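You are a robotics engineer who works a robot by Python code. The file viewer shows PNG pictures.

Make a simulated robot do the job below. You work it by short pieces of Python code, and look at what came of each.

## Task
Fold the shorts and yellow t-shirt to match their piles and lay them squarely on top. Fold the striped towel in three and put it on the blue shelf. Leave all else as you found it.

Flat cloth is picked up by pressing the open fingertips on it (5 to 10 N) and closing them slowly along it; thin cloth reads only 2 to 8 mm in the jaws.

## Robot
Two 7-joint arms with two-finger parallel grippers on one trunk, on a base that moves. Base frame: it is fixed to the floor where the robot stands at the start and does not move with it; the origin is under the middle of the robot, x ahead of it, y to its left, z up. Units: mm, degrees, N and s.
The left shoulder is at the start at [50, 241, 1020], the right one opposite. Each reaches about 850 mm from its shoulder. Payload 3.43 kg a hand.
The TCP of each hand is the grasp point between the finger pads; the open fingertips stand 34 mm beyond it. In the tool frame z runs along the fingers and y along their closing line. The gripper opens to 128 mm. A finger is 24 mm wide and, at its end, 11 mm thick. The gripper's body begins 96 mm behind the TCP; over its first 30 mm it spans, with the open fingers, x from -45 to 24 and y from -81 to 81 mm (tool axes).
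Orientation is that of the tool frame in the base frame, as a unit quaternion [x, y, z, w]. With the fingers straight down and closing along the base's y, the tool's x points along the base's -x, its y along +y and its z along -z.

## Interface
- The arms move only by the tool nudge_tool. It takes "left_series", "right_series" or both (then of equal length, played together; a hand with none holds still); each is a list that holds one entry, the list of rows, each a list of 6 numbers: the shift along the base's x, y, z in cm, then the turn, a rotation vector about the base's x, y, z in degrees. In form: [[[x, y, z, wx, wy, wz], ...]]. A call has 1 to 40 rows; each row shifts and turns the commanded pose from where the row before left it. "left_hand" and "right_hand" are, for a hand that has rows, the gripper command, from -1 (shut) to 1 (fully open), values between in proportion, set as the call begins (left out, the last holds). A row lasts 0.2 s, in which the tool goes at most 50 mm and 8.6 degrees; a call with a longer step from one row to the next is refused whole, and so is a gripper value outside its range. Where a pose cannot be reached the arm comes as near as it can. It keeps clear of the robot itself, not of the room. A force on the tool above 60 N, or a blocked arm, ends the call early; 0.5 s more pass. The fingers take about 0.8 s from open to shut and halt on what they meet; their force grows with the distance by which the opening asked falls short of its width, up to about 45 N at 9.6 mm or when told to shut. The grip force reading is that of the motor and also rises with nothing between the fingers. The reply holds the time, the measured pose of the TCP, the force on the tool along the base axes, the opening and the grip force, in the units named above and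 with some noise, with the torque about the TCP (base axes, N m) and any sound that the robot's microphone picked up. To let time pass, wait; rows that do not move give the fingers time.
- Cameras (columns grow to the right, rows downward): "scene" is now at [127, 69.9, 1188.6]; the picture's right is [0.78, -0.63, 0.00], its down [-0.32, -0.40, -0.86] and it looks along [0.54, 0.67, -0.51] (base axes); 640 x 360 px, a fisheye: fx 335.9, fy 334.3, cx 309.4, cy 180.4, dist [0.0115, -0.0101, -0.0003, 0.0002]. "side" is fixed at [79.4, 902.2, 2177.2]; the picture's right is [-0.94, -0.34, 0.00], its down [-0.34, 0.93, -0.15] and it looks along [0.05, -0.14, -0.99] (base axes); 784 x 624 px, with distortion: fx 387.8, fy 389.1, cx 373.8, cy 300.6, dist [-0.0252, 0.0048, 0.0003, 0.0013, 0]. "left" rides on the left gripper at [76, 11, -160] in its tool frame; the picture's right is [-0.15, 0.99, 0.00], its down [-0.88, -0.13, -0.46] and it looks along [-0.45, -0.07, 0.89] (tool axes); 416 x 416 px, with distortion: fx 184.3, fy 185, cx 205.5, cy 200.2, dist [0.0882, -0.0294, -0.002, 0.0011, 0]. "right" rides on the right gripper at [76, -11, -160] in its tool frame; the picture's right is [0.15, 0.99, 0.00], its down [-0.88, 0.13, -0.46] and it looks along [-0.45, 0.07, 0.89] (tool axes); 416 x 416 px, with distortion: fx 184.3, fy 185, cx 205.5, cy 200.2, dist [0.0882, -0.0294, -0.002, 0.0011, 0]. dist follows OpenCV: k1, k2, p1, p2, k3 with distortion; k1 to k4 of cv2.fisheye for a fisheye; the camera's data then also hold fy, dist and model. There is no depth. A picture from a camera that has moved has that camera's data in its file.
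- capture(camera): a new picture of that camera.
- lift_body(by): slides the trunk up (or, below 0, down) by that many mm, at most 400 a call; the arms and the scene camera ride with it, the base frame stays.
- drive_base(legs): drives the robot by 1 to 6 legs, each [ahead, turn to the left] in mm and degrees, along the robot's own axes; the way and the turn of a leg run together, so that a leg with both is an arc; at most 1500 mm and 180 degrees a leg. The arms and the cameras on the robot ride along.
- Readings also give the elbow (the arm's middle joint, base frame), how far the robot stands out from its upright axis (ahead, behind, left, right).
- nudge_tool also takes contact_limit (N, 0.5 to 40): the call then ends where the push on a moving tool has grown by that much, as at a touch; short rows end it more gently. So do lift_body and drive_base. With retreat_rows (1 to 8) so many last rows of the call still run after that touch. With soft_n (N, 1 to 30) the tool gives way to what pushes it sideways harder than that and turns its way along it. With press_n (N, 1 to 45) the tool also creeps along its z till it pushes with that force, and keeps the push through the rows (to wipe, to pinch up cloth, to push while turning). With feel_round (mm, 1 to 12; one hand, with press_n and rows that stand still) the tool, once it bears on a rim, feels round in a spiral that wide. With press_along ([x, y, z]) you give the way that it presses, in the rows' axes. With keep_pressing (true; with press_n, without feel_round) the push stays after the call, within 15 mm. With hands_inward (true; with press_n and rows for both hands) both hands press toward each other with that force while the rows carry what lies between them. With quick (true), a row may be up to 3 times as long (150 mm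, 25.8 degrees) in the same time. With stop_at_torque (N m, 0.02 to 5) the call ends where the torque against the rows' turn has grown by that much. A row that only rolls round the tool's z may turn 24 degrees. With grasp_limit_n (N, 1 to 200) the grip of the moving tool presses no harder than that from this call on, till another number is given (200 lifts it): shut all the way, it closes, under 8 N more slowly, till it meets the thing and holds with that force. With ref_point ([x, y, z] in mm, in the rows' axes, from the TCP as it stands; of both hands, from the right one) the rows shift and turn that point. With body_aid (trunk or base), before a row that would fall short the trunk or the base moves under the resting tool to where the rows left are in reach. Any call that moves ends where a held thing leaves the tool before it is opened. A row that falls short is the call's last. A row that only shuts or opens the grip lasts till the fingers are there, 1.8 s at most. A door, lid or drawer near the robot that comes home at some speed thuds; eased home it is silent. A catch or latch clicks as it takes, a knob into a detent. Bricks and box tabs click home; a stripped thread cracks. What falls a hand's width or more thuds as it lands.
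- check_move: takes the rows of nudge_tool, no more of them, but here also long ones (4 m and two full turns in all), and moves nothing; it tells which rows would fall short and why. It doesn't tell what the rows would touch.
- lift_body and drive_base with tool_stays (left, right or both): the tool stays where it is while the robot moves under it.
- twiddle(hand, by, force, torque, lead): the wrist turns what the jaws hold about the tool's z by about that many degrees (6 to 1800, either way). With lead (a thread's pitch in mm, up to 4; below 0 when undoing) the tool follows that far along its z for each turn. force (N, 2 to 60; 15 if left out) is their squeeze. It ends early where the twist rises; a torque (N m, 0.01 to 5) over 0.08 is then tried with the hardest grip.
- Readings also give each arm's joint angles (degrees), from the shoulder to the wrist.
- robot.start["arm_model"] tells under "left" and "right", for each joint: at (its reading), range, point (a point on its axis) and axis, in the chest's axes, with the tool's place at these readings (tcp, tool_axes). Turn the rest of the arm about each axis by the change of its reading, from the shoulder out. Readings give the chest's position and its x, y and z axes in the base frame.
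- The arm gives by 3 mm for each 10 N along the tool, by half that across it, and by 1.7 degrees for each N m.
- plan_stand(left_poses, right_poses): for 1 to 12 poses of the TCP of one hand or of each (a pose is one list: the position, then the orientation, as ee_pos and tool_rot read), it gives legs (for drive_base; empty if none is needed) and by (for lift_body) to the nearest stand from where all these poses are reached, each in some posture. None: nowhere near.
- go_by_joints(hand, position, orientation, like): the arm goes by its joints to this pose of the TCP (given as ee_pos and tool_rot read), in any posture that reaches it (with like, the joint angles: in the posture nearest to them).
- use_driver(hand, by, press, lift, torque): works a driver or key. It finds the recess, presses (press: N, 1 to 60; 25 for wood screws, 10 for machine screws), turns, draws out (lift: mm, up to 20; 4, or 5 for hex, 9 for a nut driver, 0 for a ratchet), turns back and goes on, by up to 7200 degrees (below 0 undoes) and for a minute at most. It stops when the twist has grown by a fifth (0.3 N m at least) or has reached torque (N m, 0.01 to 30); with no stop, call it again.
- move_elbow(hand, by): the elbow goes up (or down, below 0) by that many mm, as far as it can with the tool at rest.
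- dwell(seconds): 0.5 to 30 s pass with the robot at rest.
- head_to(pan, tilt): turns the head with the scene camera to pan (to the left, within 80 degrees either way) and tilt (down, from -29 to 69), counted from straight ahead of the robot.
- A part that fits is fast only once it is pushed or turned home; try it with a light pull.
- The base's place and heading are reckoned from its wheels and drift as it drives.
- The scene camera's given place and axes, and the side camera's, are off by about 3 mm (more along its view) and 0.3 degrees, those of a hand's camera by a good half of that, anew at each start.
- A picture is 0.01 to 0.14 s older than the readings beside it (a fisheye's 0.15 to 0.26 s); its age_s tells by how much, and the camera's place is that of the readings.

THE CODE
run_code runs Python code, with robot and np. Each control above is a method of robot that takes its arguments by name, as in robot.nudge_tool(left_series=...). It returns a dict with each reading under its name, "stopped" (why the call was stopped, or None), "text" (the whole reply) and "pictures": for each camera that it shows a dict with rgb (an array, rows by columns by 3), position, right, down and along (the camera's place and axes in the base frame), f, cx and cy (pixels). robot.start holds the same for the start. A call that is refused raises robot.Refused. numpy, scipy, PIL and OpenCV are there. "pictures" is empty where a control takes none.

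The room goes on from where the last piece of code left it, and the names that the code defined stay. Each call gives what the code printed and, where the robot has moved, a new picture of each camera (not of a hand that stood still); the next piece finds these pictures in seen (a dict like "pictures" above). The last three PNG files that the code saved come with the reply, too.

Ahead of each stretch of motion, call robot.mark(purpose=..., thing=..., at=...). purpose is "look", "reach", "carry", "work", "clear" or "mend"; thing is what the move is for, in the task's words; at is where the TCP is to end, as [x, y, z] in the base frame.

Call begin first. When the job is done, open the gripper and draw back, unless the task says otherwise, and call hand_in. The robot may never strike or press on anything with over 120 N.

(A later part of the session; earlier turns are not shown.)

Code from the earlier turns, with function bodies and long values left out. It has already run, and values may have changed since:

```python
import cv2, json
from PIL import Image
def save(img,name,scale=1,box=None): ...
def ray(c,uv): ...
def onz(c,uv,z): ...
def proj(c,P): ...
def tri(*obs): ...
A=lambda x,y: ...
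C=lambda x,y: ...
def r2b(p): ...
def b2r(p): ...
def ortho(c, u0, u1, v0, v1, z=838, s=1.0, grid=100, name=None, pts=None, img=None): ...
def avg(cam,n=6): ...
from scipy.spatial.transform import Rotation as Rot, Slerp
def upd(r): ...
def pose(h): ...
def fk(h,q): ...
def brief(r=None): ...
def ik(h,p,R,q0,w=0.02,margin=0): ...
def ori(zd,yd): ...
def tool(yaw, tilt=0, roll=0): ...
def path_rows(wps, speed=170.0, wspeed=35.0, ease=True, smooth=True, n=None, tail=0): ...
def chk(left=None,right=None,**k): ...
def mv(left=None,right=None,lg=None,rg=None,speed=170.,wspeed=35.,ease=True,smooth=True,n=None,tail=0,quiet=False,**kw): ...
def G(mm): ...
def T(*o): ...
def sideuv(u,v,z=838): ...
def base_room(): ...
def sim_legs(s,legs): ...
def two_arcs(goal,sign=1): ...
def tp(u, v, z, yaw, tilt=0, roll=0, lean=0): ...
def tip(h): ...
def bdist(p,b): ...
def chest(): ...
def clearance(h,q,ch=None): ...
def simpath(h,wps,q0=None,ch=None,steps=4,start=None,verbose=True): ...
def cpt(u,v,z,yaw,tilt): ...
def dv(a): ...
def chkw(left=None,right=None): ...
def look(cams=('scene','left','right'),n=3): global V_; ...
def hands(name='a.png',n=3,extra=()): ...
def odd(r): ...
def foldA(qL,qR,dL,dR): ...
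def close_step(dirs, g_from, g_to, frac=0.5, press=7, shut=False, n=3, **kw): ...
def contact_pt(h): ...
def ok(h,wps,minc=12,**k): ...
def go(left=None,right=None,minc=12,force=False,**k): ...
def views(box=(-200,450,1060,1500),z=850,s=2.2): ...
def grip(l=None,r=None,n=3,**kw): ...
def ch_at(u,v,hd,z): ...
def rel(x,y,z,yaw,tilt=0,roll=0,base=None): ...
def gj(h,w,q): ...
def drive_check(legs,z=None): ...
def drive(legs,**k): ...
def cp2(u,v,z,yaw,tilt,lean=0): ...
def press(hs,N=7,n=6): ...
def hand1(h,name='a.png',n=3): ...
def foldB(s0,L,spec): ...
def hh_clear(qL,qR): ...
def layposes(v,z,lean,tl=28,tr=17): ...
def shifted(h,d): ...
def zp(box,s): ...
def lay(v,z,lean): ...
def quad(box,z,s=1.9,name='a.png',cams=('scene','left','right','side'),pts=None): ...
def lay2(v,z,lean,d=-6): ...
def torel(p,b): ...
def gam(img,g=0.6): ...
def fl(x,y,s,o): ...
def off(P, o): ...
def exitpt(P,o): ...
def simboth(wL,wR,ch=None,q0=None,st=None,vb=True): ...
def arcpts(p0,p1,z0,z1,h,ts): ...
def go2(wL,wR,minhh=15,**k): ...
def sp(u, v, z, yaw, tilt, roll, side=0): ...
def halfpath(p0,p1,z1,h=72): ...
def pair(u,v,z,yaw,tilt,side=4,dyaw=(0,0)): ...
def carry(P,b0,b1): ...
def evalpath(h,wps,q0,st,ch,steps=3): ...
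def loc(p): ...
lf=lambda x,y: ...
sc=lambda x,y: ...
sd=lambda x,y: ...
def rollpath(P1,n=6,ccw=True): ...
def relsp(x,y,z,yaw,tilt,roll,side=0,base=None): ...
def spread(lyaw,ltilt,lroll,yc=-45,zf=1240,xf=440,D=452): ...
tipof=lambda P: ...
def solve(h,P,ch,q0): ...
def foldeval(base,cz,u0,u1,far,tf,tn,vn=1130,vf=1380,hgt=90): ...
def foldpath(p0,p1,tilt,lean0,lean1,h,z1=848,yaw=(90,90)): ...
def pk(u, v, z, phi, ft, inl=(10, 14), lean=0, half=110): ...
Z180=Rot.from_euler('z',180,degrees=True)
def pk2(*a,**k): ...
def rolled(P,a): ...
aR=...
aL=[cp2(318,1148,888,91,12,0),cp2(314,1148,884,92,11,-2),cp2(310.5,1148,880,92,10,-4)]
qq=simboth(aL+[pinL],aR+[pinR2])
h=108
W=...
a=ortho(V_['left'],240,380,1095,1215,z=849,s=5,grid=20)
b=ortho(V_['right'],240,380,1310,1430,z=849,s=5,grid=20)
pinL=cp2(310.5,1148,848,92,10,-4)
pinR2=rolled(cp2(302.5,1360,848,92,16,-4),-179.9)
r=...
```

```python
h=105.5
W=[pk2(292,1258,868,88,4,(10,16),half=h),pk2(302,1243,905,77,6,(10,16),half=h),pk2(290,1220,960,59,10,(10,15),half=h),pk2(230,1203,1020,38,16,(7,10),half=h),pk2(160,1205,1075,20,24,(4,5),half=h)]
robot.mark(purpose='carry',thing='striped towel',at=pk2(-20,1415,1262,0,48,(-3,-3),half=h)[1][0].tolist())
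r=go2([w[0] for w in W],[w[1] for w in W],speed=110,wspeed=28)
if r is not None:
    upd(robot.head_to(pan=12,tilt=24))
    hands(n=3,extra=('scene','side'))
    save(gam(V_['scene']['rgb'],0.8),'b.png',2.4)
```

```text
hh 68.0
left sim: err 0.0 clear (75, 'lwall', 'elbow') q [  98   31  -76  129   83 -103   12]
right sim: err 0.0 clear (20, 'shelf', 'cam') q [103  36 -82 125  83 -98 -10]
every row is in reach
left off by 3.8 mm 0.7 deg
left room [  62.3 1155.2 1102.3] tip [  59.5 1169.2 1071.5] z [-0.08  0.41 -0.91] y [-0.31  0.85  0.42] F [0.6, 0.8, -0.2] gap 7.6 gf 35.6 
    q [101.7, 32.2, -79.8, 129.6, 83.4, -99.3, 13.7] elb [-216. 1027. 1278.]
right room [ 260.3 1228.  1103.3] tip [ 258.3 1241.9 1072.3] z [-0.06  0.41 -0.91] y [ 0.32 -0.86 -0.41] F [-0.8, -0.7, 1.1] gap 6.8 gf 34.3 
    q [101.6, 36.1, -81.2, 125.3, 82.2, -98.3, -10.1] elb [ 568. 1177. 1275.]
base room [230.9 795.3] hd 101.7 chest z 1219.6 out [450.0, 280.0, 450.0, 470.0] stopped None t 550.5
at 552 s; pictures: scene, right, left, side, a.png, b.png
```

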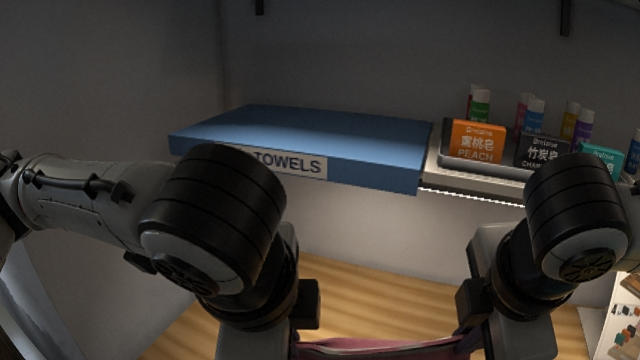

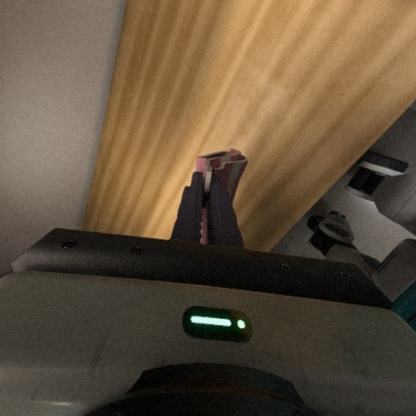

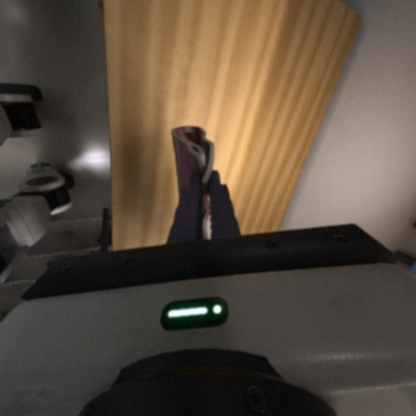

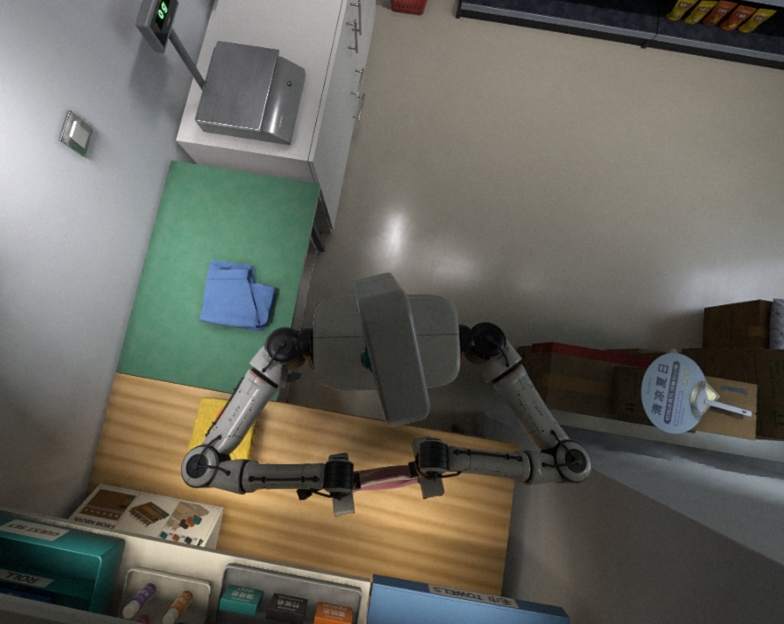

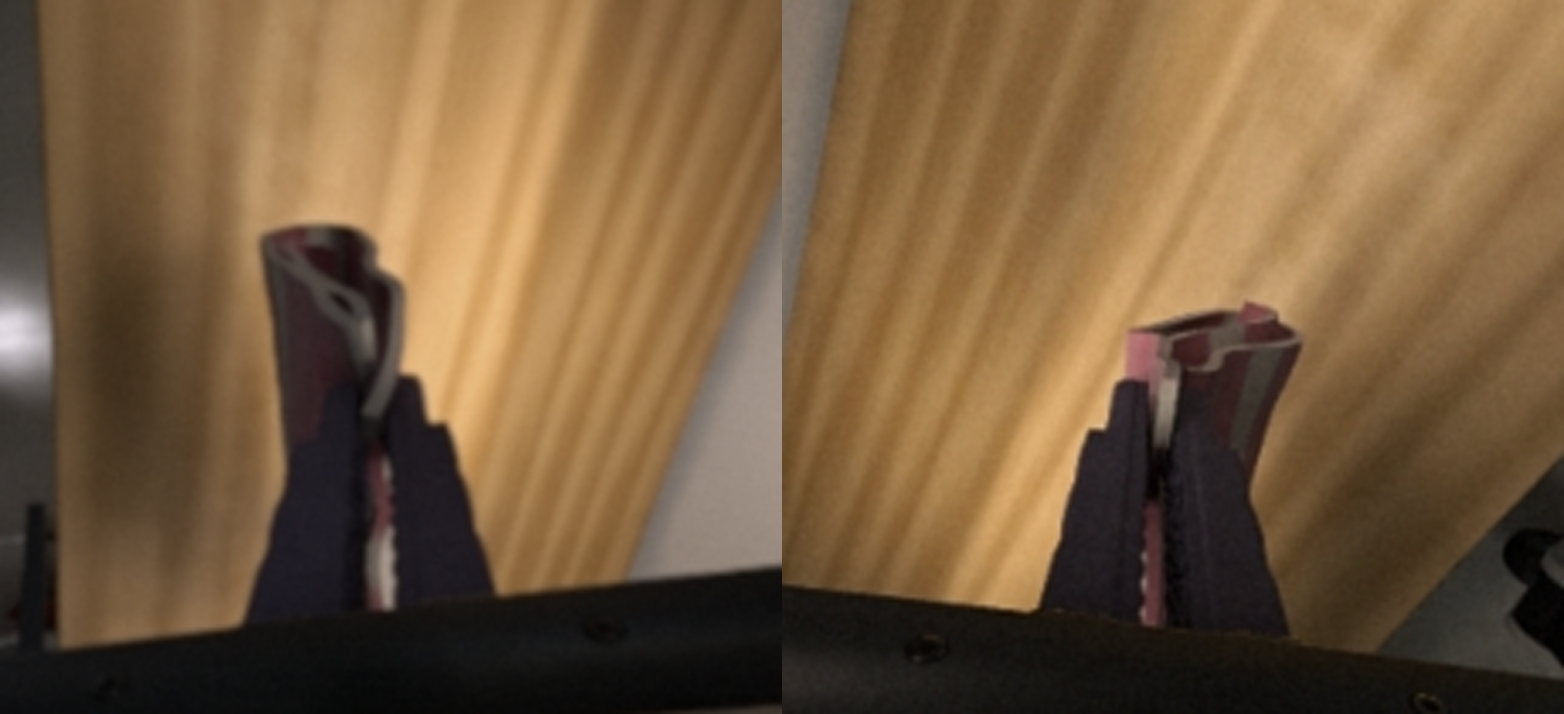

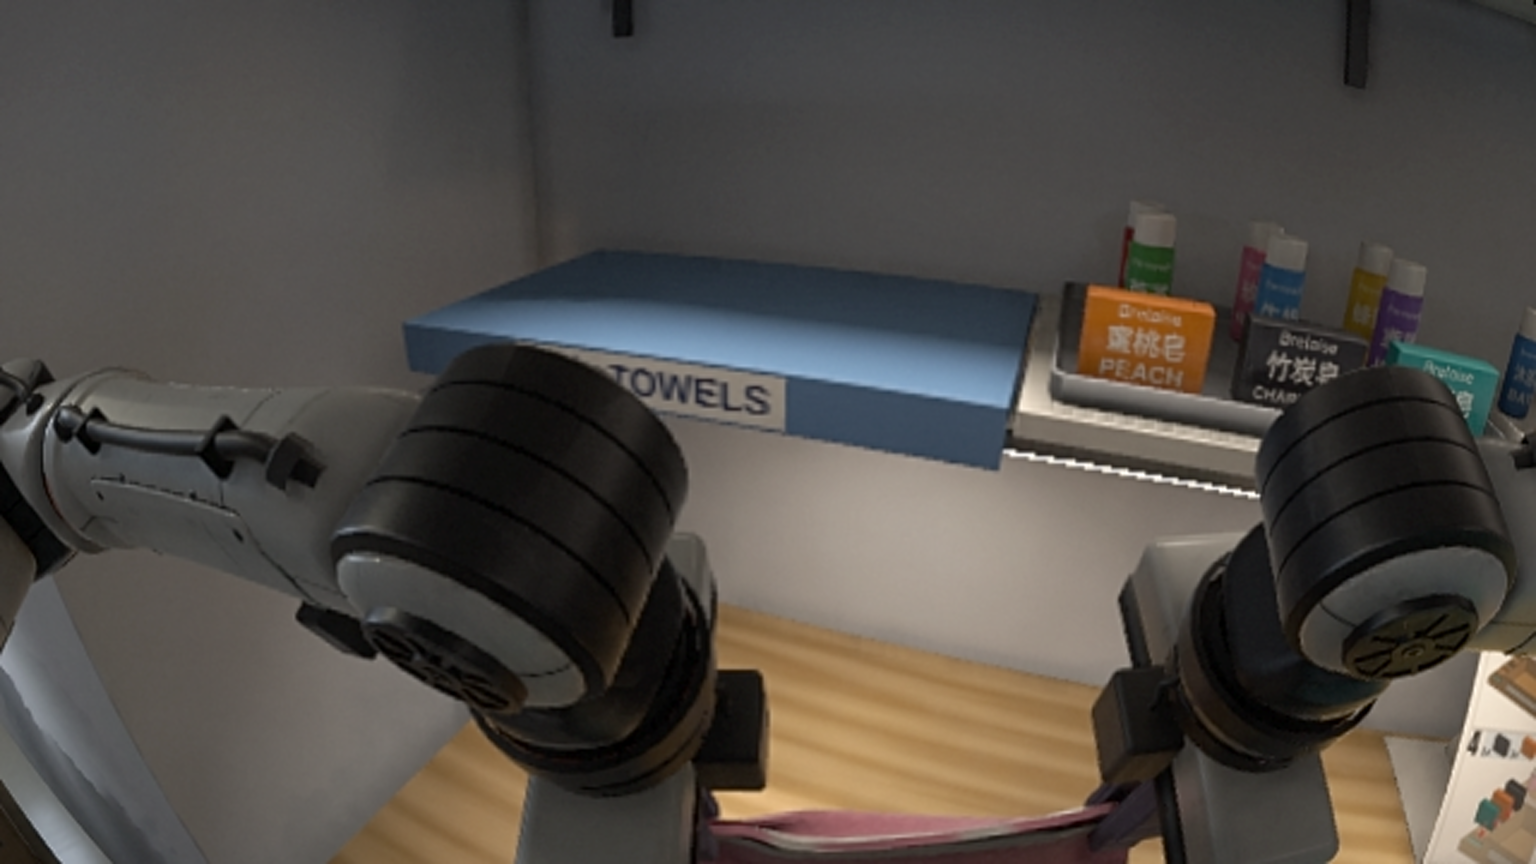

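```python
prev=V_['scene']
upd(robot.head_to(pan=14,tilt=8))
look(['scene','left','side'],5)
save(gam(V_['scene']['rgb'],0.6),'b.png',2.4)
save(np.ascontiguousarray(gam(V_['left']['rgb'],0.5)),'a.png',10,(160,110,250,210))
c=V_['scene']; print(b2r(c['position']))
for n_,p in(('FL',(404/2.4,324/2.4)),('FR',(1010/2.4,407/2.4)),('BR',(1038/2.4,294/2.4)),('BL',(600/2.4,251/2.4))):
    print(n_,b2r(onz(prev,p,1238)).round())
W=[pk2(75,1232,1180,6,36,(1,1),half=h),pk2(20,1270,1300,0,50,(-2,-2),half=h),pk2(0,1305,1375,0,61,(-3,-3),half=h),pk2(-12,1370,1400,0,70,(-3,-3),half=h),pk2(-20,1500,1380,0,73,(-3,-3),half=h)]
simboth([w[0] for w in W],[w[1] for w in W]); chkw([w[0] for w in W],[w[1] for w in W])
```

```text
[ 175.79951356  947.530723   1425.4       ]
FL [-288. 1365. 1238.]
FR [ 156. 1370. 1238.]
BR [ 153. 1657. 1238.]
BL [-290. 1651. 1238.]
left q [108  49 -71 124  84 -96 -22] err 0.0 elb [-276.  951. 1292.] (59, 'lwall', 'elbow')
right q [ 114   17  -78  112   83 -107    8] err 0.0 elb [ 473. 1176. 1346.] (99, 'shelf', 'body')
   hh 95.0 dist 196
left q [114  53 -66 112  81 -92 -42] err 0.0 elb [-285.  925. 1307.] (73, 'lwall', 'elbow')
right q [ 126    6  -77   94   76 -109    3] err 0.0 elb [ 418. 1139. 1405.] (138, 'goods', 'body')
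   hh 95.0 dist 198
left q [116  51 -65 105  74 -87 -47] err 0.0 elb [-280.  928. 1318.] (87, 'lwall', 'elbow')
right q [ 131    3  -80   85   68 -104   -5] err 0.0 elb [ 405. 1119. 1427.] (133, 'upshelf', 'body')
   hh 95.0 dist 198
left q [112  49 -67  98  64 -75 -49] err 0.0 elb [-272.  947. 1310.] (74, 'lwall', 'elbow')
right q [130   2 -86  79  58 -95  -9] err 0.0 elb [ 399. 1123. 1420.] (87, 'upshelf', 'body')
   hh 95.0 dist 198
left q [107  34 -71  73  57 -58 -57] err 0.0 elb [-224. 1012. 1302.] (37, 'upshelf', 'body')
right q [121  -2 -92  58  50 -76 -18] err 0.0 elb [ 373. 1146. 1379.] (36, 'upshelf', 'body')
   hh 95.0 dist 198
every row is in reach
at 553 s; pictures: scene, side, b.png, a.png
```

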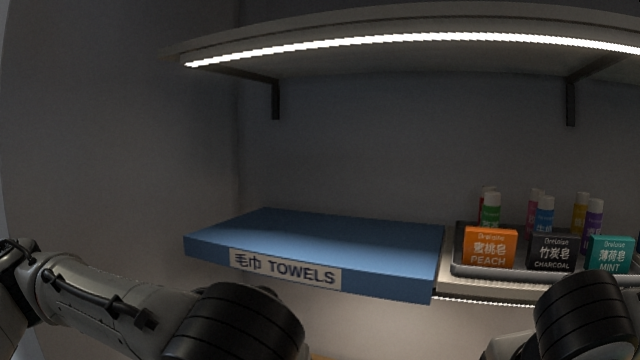

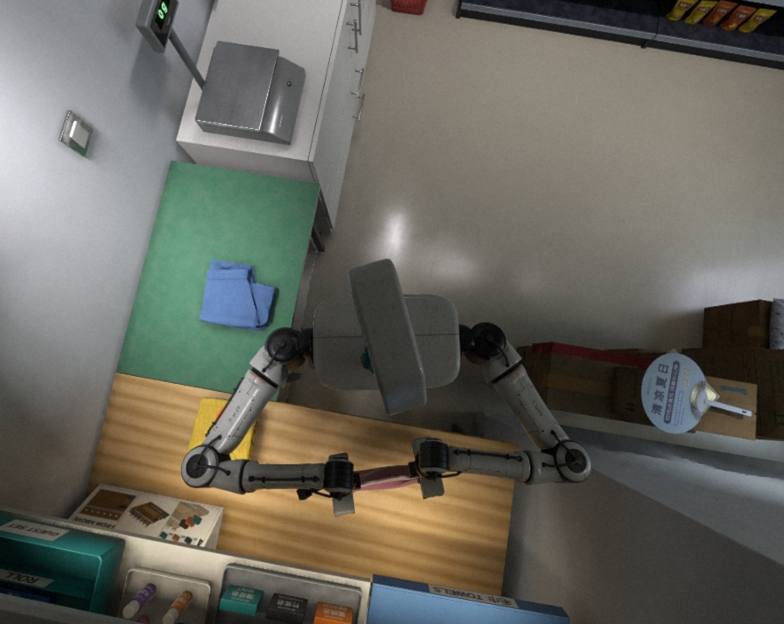

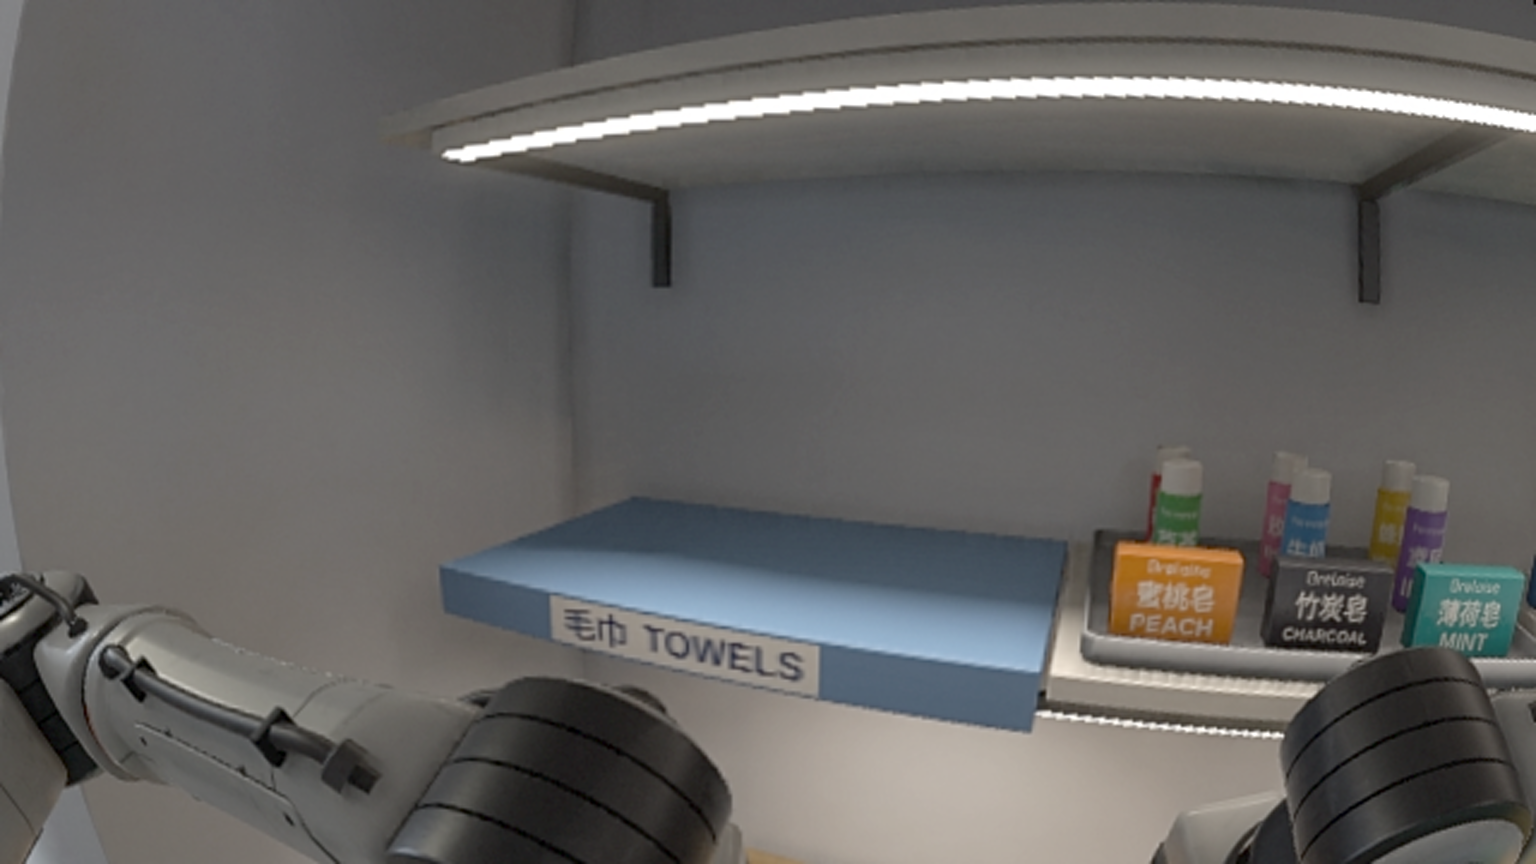

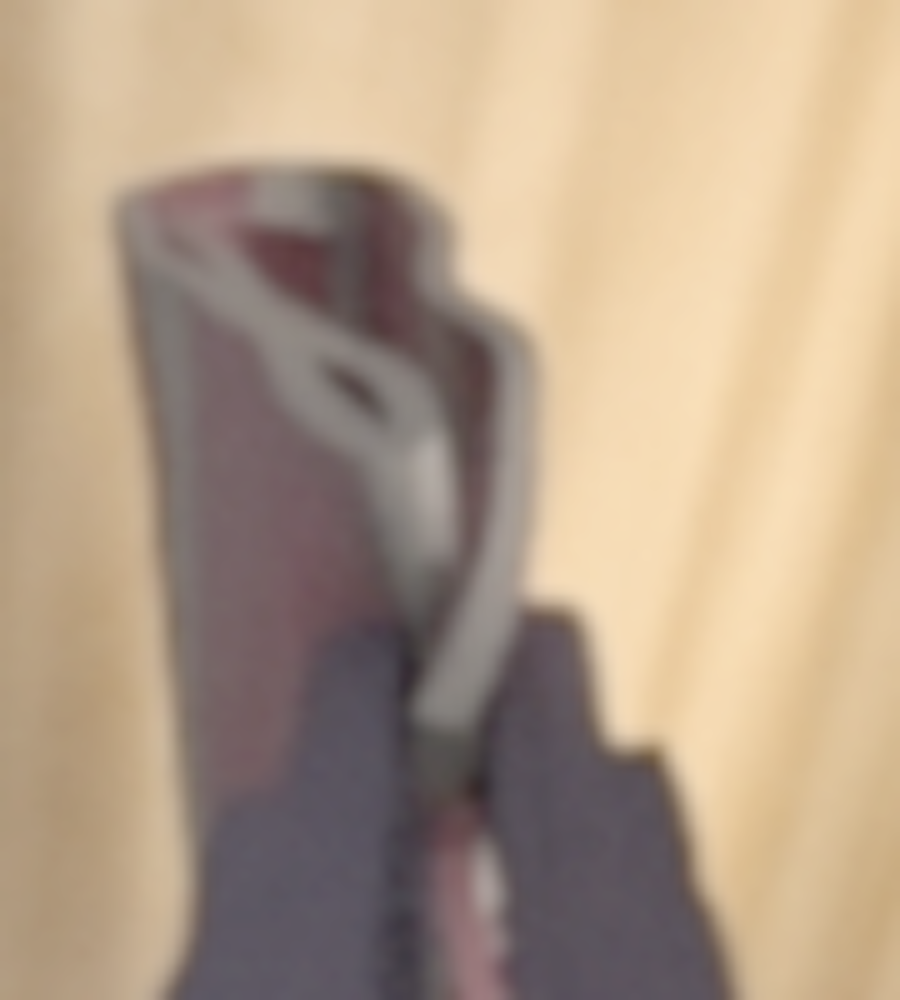

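```python
W=[pk2(75,1232,1180,6,36,(1,1),half=h),pk2(20,1268,1300,0,50,(-2,-2),half=h),pk2(0,1303,1378,0,61,(-3,-3),half=h),pk2(-15,1370,1402,0,70,(-3,-3),half=h),pk2(-25,1470,1392,0,73,(-3,-3),half=h)]
r=go2([w[0] for w in W],[w[1] for w in W],speed=120,wspeed=28,tail=3)
hands(n=2,extra=('scene','side'))
save(gam(V_['scene']['rgb'],0.6),'b.png',2.4)
```

```text
hh 95.0
left sim: err 0.0 clear (37, 'upshelf', 'body') q [108  39 -70  79  58 -61 -56]
right sim: err 0.0 clear (37, 'upshelf', 'body') q [124  -2 -91  62  52 -80 -16]
every row is in reach
left room [-128.4 1437.7 1401.5] tip [-130.  1470.1 1391.5] z [-0.05  0.95 -0.29] y [0.01 0.3  0.96] F [0.3, 0.2, 0.2] gap 7.2 gf 34.6 
    q [107.4, 38.4, -68.6, 78.7, 58.3, -61.9, -56.7] elb [-239.  996. 1302.]
right room [  82.8 1438.1 1401.3] tip [  81.  1470.6 1391.4] z [-0.05  0.95 -0.29] y [-0.   -0.29 -0.96] F [-0.1, -3.4, 2.2] gap 6.5 gf 33.1 
    q [126.9, -2.0, -96.4, 61.8, 56.4, -77.9, -14.3] elb [ 376. 1130. 1403.]
base room [230.9 795.3] hd 101.7 chest z 1218.7 out [740.0, 280.0, 490.0, 290.0] stopped None t 558.8
at 559 s; pictures: scene, right, left, side, a.png, b.png
```

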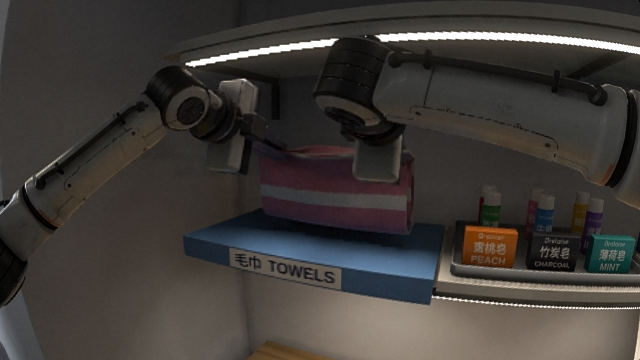

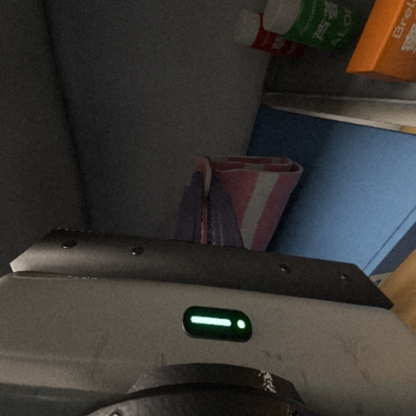

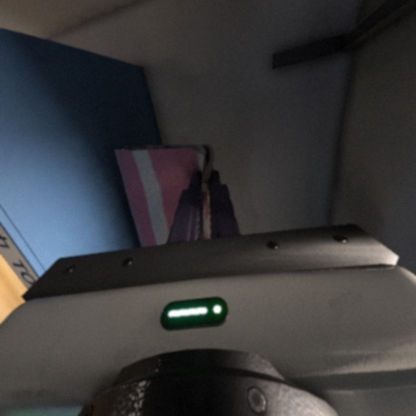

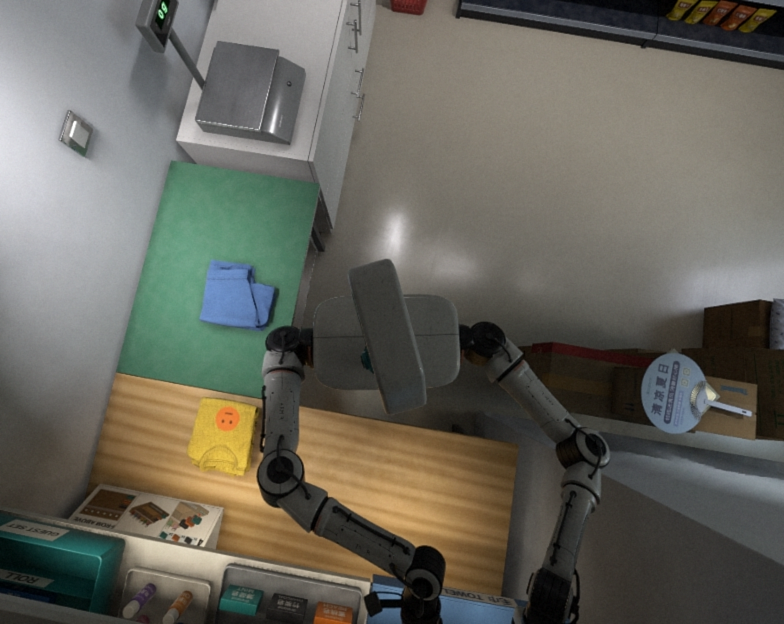

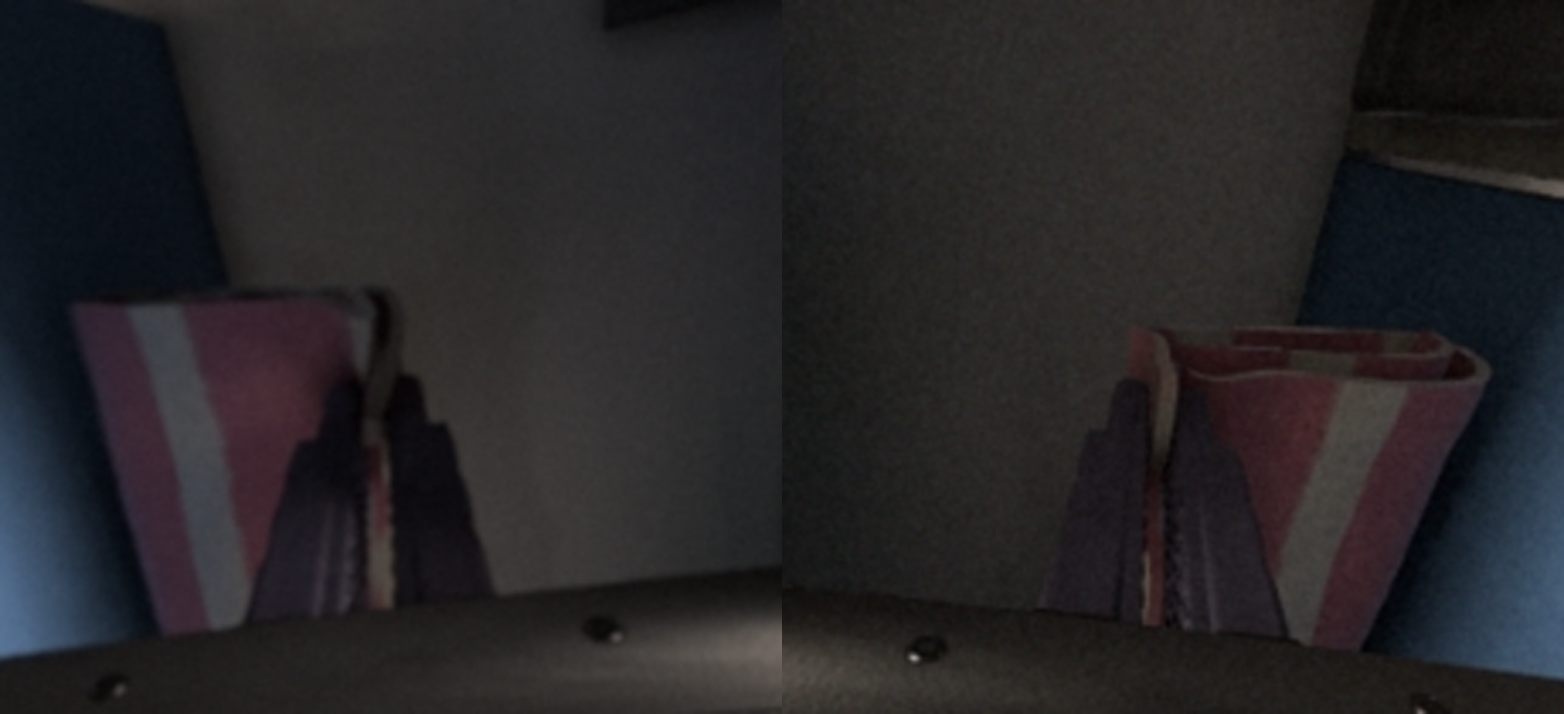

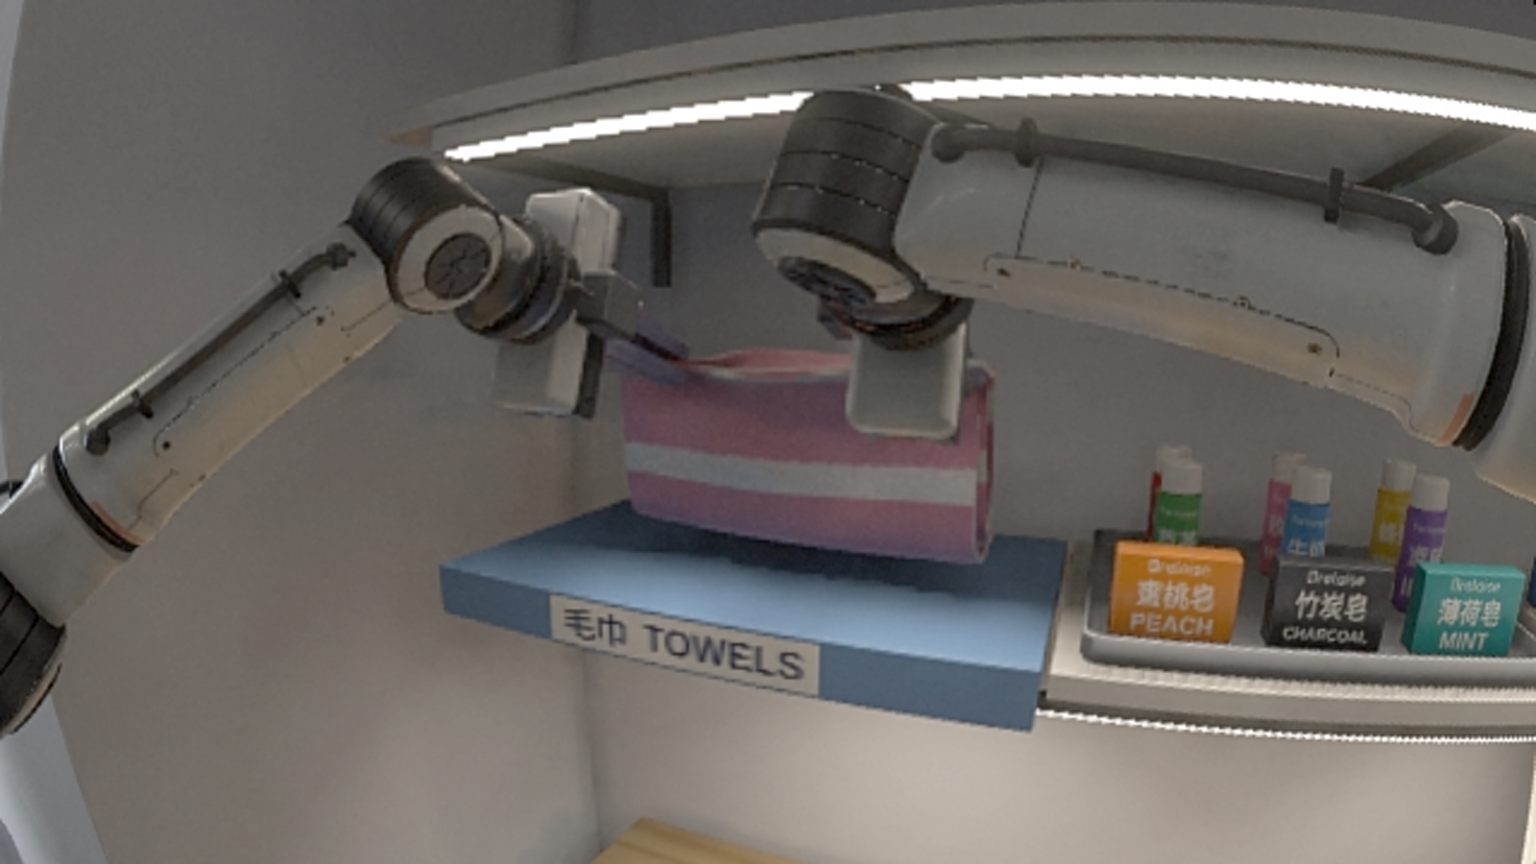

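```python
print(T((V_['scene'],(985/2.4,562/2.4)),(V_['right'],((1490-782)/3.4+95,372/3.4+60))))
print(T((V_['scene'],(633/2.4,512/2.4)),(V_['left'],(78/3.4+95,303/3.4+60))))
print('shelf BR',T((V_['scene'],(1067/2.4,541/2.4)),(V_['right'],((1345-782)/3.4+95,158/3.4+60))))
print('shelf BL',T((V_['scene'],(635/2.4,497/2.4)),(V_['left'],(162/3.4+95,27/3.4+60))))
W=[pk2(-28,1562,1388,0,73,(-3,-3),half=h),pk2(-28,1562,1362,0,72,(-3,-3),half=h),pk2(-28,1520,1325,0,68,(-3,-3),half=h),pk2(-28,1470,1290,0,64,(-3,-3),half=h),pk2(-28,1428,1262,0,62,(-3,-3),half=h)]
simboth([w[0] for w in W],[w[1] for w in W]); chkw([w[0] for w in W],[w[1] for w in W])
```

```text
(array([ 104., 1464., 1269.]), [2.5, 2.5])
(array([-175., 1481., 1273.]), [4.3, 4.3])
shelf BR (array([ 154., 1644., 1240.]), [0.6, 0.6])
shelf BL (array([-285., 1646., 1240.]), [1.0, 1.0])
left q [108  22 -69  47  61 -51 -71] err 0.0 elb [-168. 1050. 1314.] (26, 'upshelf', 'body')
right q [119 -14 -97  26  58 -62 -32] err 0.0 elb [ 311. 1128. 1361.] (26, 'upshelf', 'body')
   hh 95.0 dist 198
left q [105  24 -70  51  59 -51 -68] err 0.0 elb [-178. 1048. 1301.] (32, 'upshelf', 'body')
right q [118 -11 -98  34  56 -64 -27] err 0.0 elb [ 325. 1138. 1357.] (32, 'upshelf', 'body')
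   hh 95.0 dist 198
left q [103  33 -71  68  58 -57 -60] err 0.0 elb [-218. 1023. 1285.] (56, 'upshelf', 'body')
right q [119  -4 -98  53  56 -72 -18] err 0.0 elb [ 360. 1149. 1366.] (37, 'goods', 'cam')
   hh 95.0 dist 198
left q [101  41 -71  83  59 -63 -55] err 0.0 elb [-250.  994. 1272.] (45, 'shelf', 'body')
right q [120   0 -97  67  58 -79 -10] err 0.0 elb [ 380. 1152. 1372.] (39, 'goods', 'cam')
   hh 95.0 dist 198
left q [ 99  48 -71  95  59 -66 -50] err 0.0 elb [-273.  966. 1260.] (55, 'shelf', 'body')
right q [120   1 -97  78  59 -84  -3] err 0.0 elb [ 390. 1154. 1373.] (56, 'shelf', 'body')
   hh 95.0 dist 198
every row is in reach
at 559 s; pictures: scene, side
```

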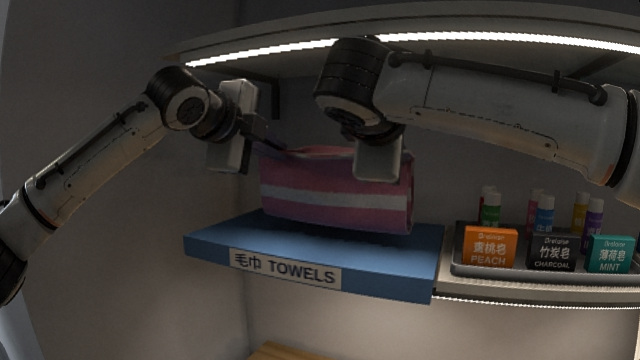

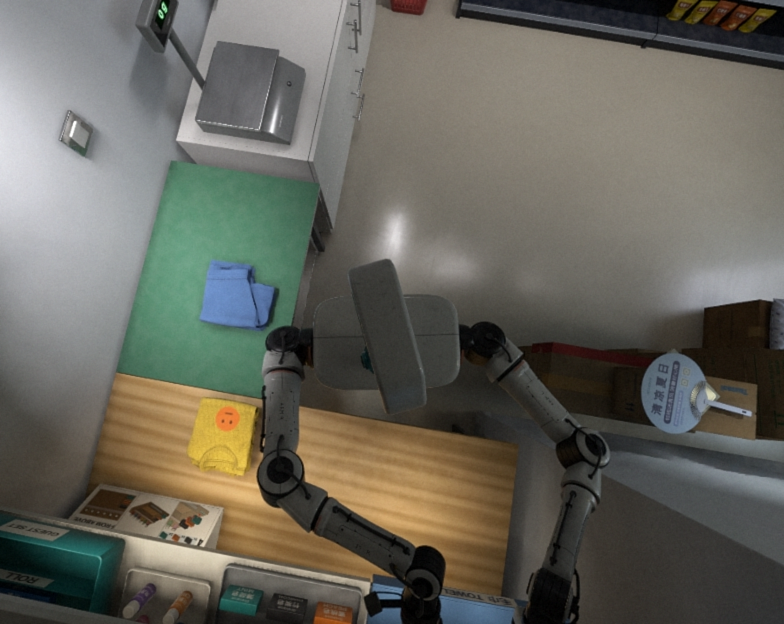

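```python
W=[pk2(-27,1535,1384,0,73,(-3,-3),half=h),pk2(-28,1562,1366,0,72,(-3,-3),half=h),pk2(-28,1545,1351,0,70,(-3,-3),half=h),pk2(-28,1512,1334,0,68,(-3,-3),half=h),pk2(-28,1476,1307,0,65,(-2,-2),half=h),pk2(-28,1448,1280,0,63,(-1,-1),half=h),pk2(-28,1430,1263,0,62,(0,0),half=h)]
r=go2([w[0] for w in W],[w[1] for w in W],speed=60,wspeed=20)
look(['left','right','scene'],4)
a=cv2.resize(gam(V_['left']['rgb'],0.5)[60:270,95:325],None,fx=3.4,fy=3.4,interpolation=cv2.INTER_CUBIC); b=cv2.resize(gam(V_['right']['rgb'],0.5)[60:270,95:325],None,fx=3.4,fy=3.4,interpolation=cv2.INTER_CUBIC)
Image.fromarray(np.hstack([a,b])).save('a.png')
save(gam(V_['scene']['rgb'],0.6),'b.png',4,(150,150,480,330))
```

```text
hh 95.0
left sim: err 0.0 clear (28, 'upshelf', 'body') q [ 99  49 -70  94  63 -64 -54]
right sim: err 0.0 clear (28, 'upshelf', 'body') q [121  -2 -98  74  60 -86  -3]
every row is in reach
left room [-133.5 1399.8 1279.3] tip [-133.4 1429.9 1263.5] z [ 0.    0.89 -0.47] y [-0.01  0.47  0.89] F [-1.2, 0.6, -0.2] gap 7.2 gf 33.8 
    q [98.8, 49.1, -70.9, 93.9, 62.5, -63.2, -53.0] elb [-277.  960. 1259.]
right room [  77.2 1399.4 1278.8] tip [  77.1 1429.5 1263. ] z [-0.    0.89 -0.47] y [ 0.   -0.47 -0.89] F [-2.1, -1.4, 2.6] gap 6.5 gf 32.8 
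    q [120.6, -1.4, -97.9, 74.5, 59.6, -86.0, -3.0] elb [ 376. 1149. 1375.]
base room [230.9 795.3] hd 101.7 chest z 1219.3 out [700.0, 280.0, 530.0, 290.0] stopped None t 564.3
at 564 s; pictures: scene, right, left, side, a.png, b.png
```

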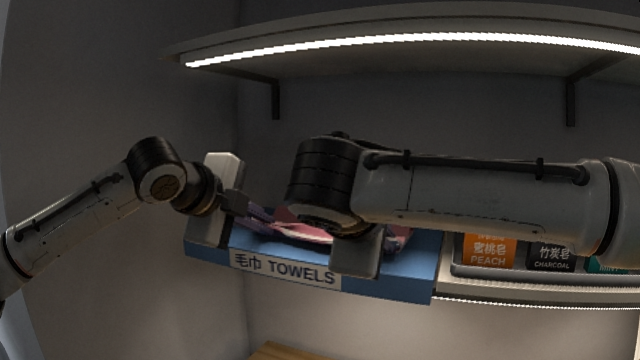

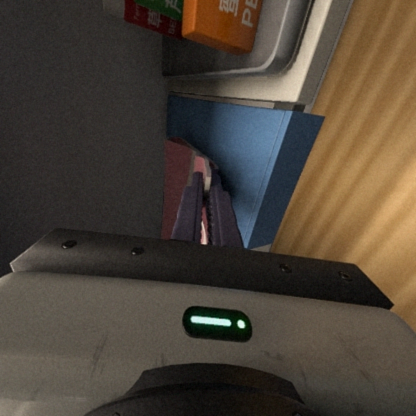

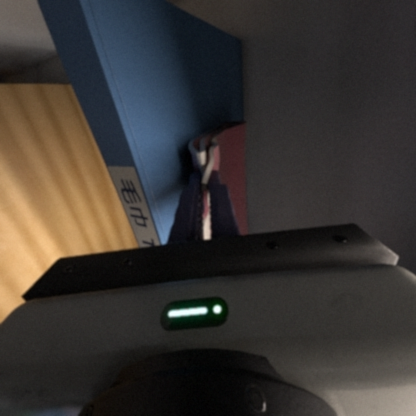

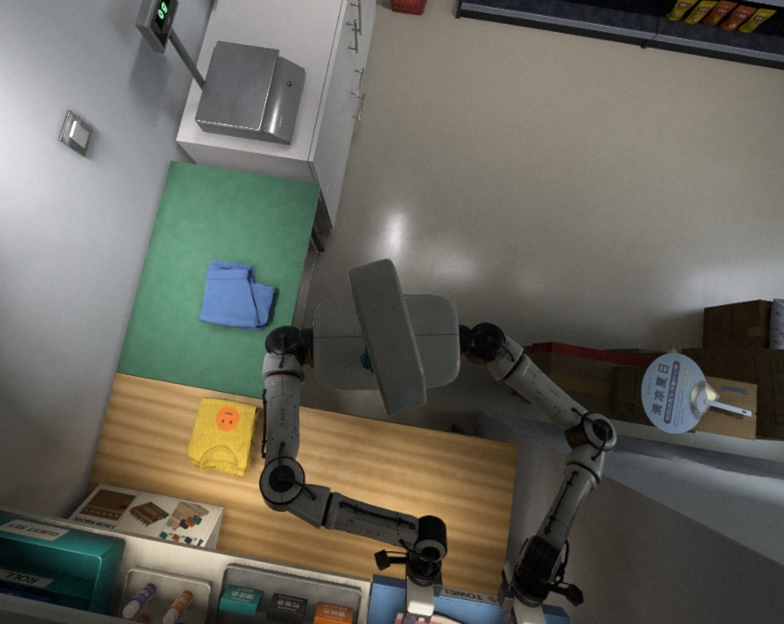

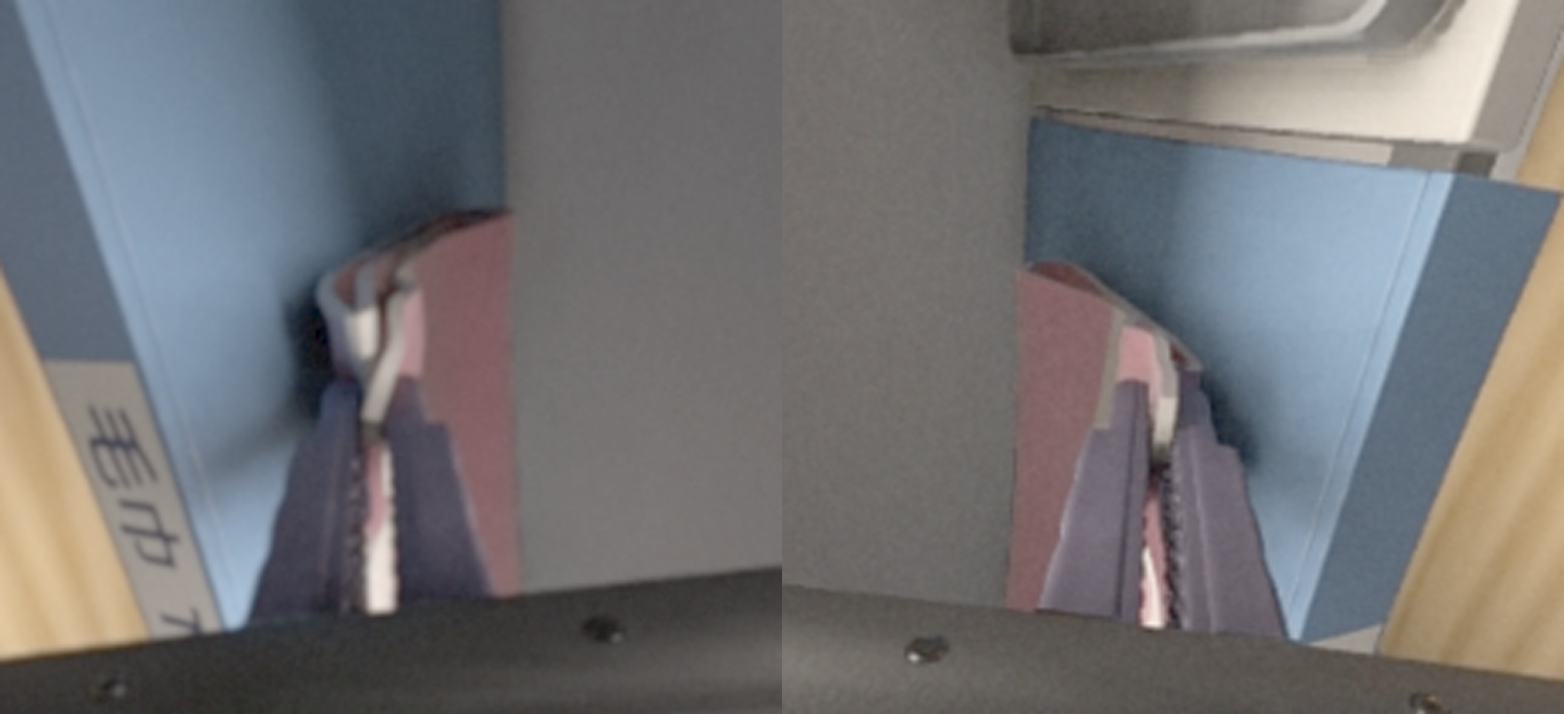

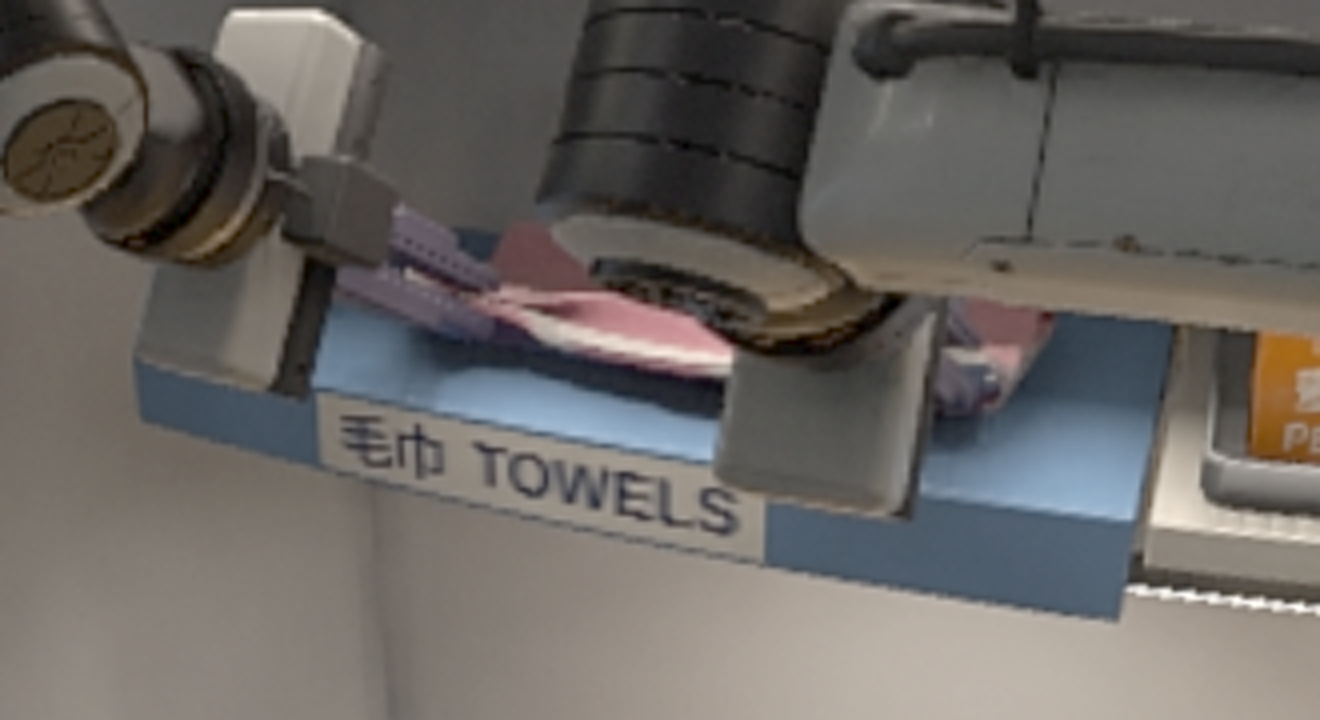

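```python
W=[pk2(-28,1405,1268,0,62,(0,0),half=h),pk2(-28,1370,1280,0,62,(0,0),half=h),pk2(-28,1335,1310,0,60,(-2,-2),half=h)]
robot.mark(purpose='clear',thing='striped towel',at=W[-1][1][0].tolist())
t=chkw([w[0] for w in W],[w[1] for w in W])
if 'every row' in t:
    grip(l=22,r=22,n=4)
    r=go2([w[0] for w in W],[w[1] for w in W],speed=55,wspeed=20)
    look(['left','right','scene','side'],4)
    a=cv2.resize(gam(V_['left']['rgb'],0.5)[60:270,95:325],None,fx=3.4,fy=3.4,interpolation=cv2.INTER_CUBIC); b=cv2.resize(gam(V_['right']['rgb'],0.5)[60:270,95:325],None,fx=3.4,fy=3.4,interpolation=cv2.INTER_CUBIC)
    Image.fromarray(np.hstack([a,b])).save('a.png')
    save(gam(V_['scene']['rgb'],0.6),'b.png',4,(150,150,480,330))
```

```text
every row is in reach
hh 95.0
left sim: err 0.0 clear (65, 'lwall', 'elbow') q [107  57 -67 107  70 -78 -50]
right sim: err 0.0 clear (85, 'goods', 'body') q [128  -1 -89  84  68 -97   0]
every row is in reach
left room [-132.8 1305.9 1327.3] tip [-134.2 1335.2 1310.1] z [-0.04  0.86 -0.51] y [-0.    0.51  0.86] F [-1.8, 0.2, -1.0] gap 22.3 gf 0.2 
    q [106.1, 56.2, -65.7, 106.7, 69.9, -78.7, -49.8] elb [-295.  921. 1280.]
right room [  78.3 1305.3 1327.2] tip [  77.3 1334.7 1310.2] z [-0.03  0.86 -0.5 ] y [ 0.   -0.5  -0.87] F [-0.4, -0.5, 2.6] gap 22.3 gf 0.0 
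    q [128.3, -0.9, -89.2, 83.6, 67.9, -97.0, 0.3] elb [ 384. 1126. 1412.]
base room [230.9 795.3] hd 101.7 chest z 1219.7 out [620.0, 280.0, 560.0, 290.0] stopped None t 573.1
at 573 s; pictures: scene, right, left, side, a.png, b.png
```

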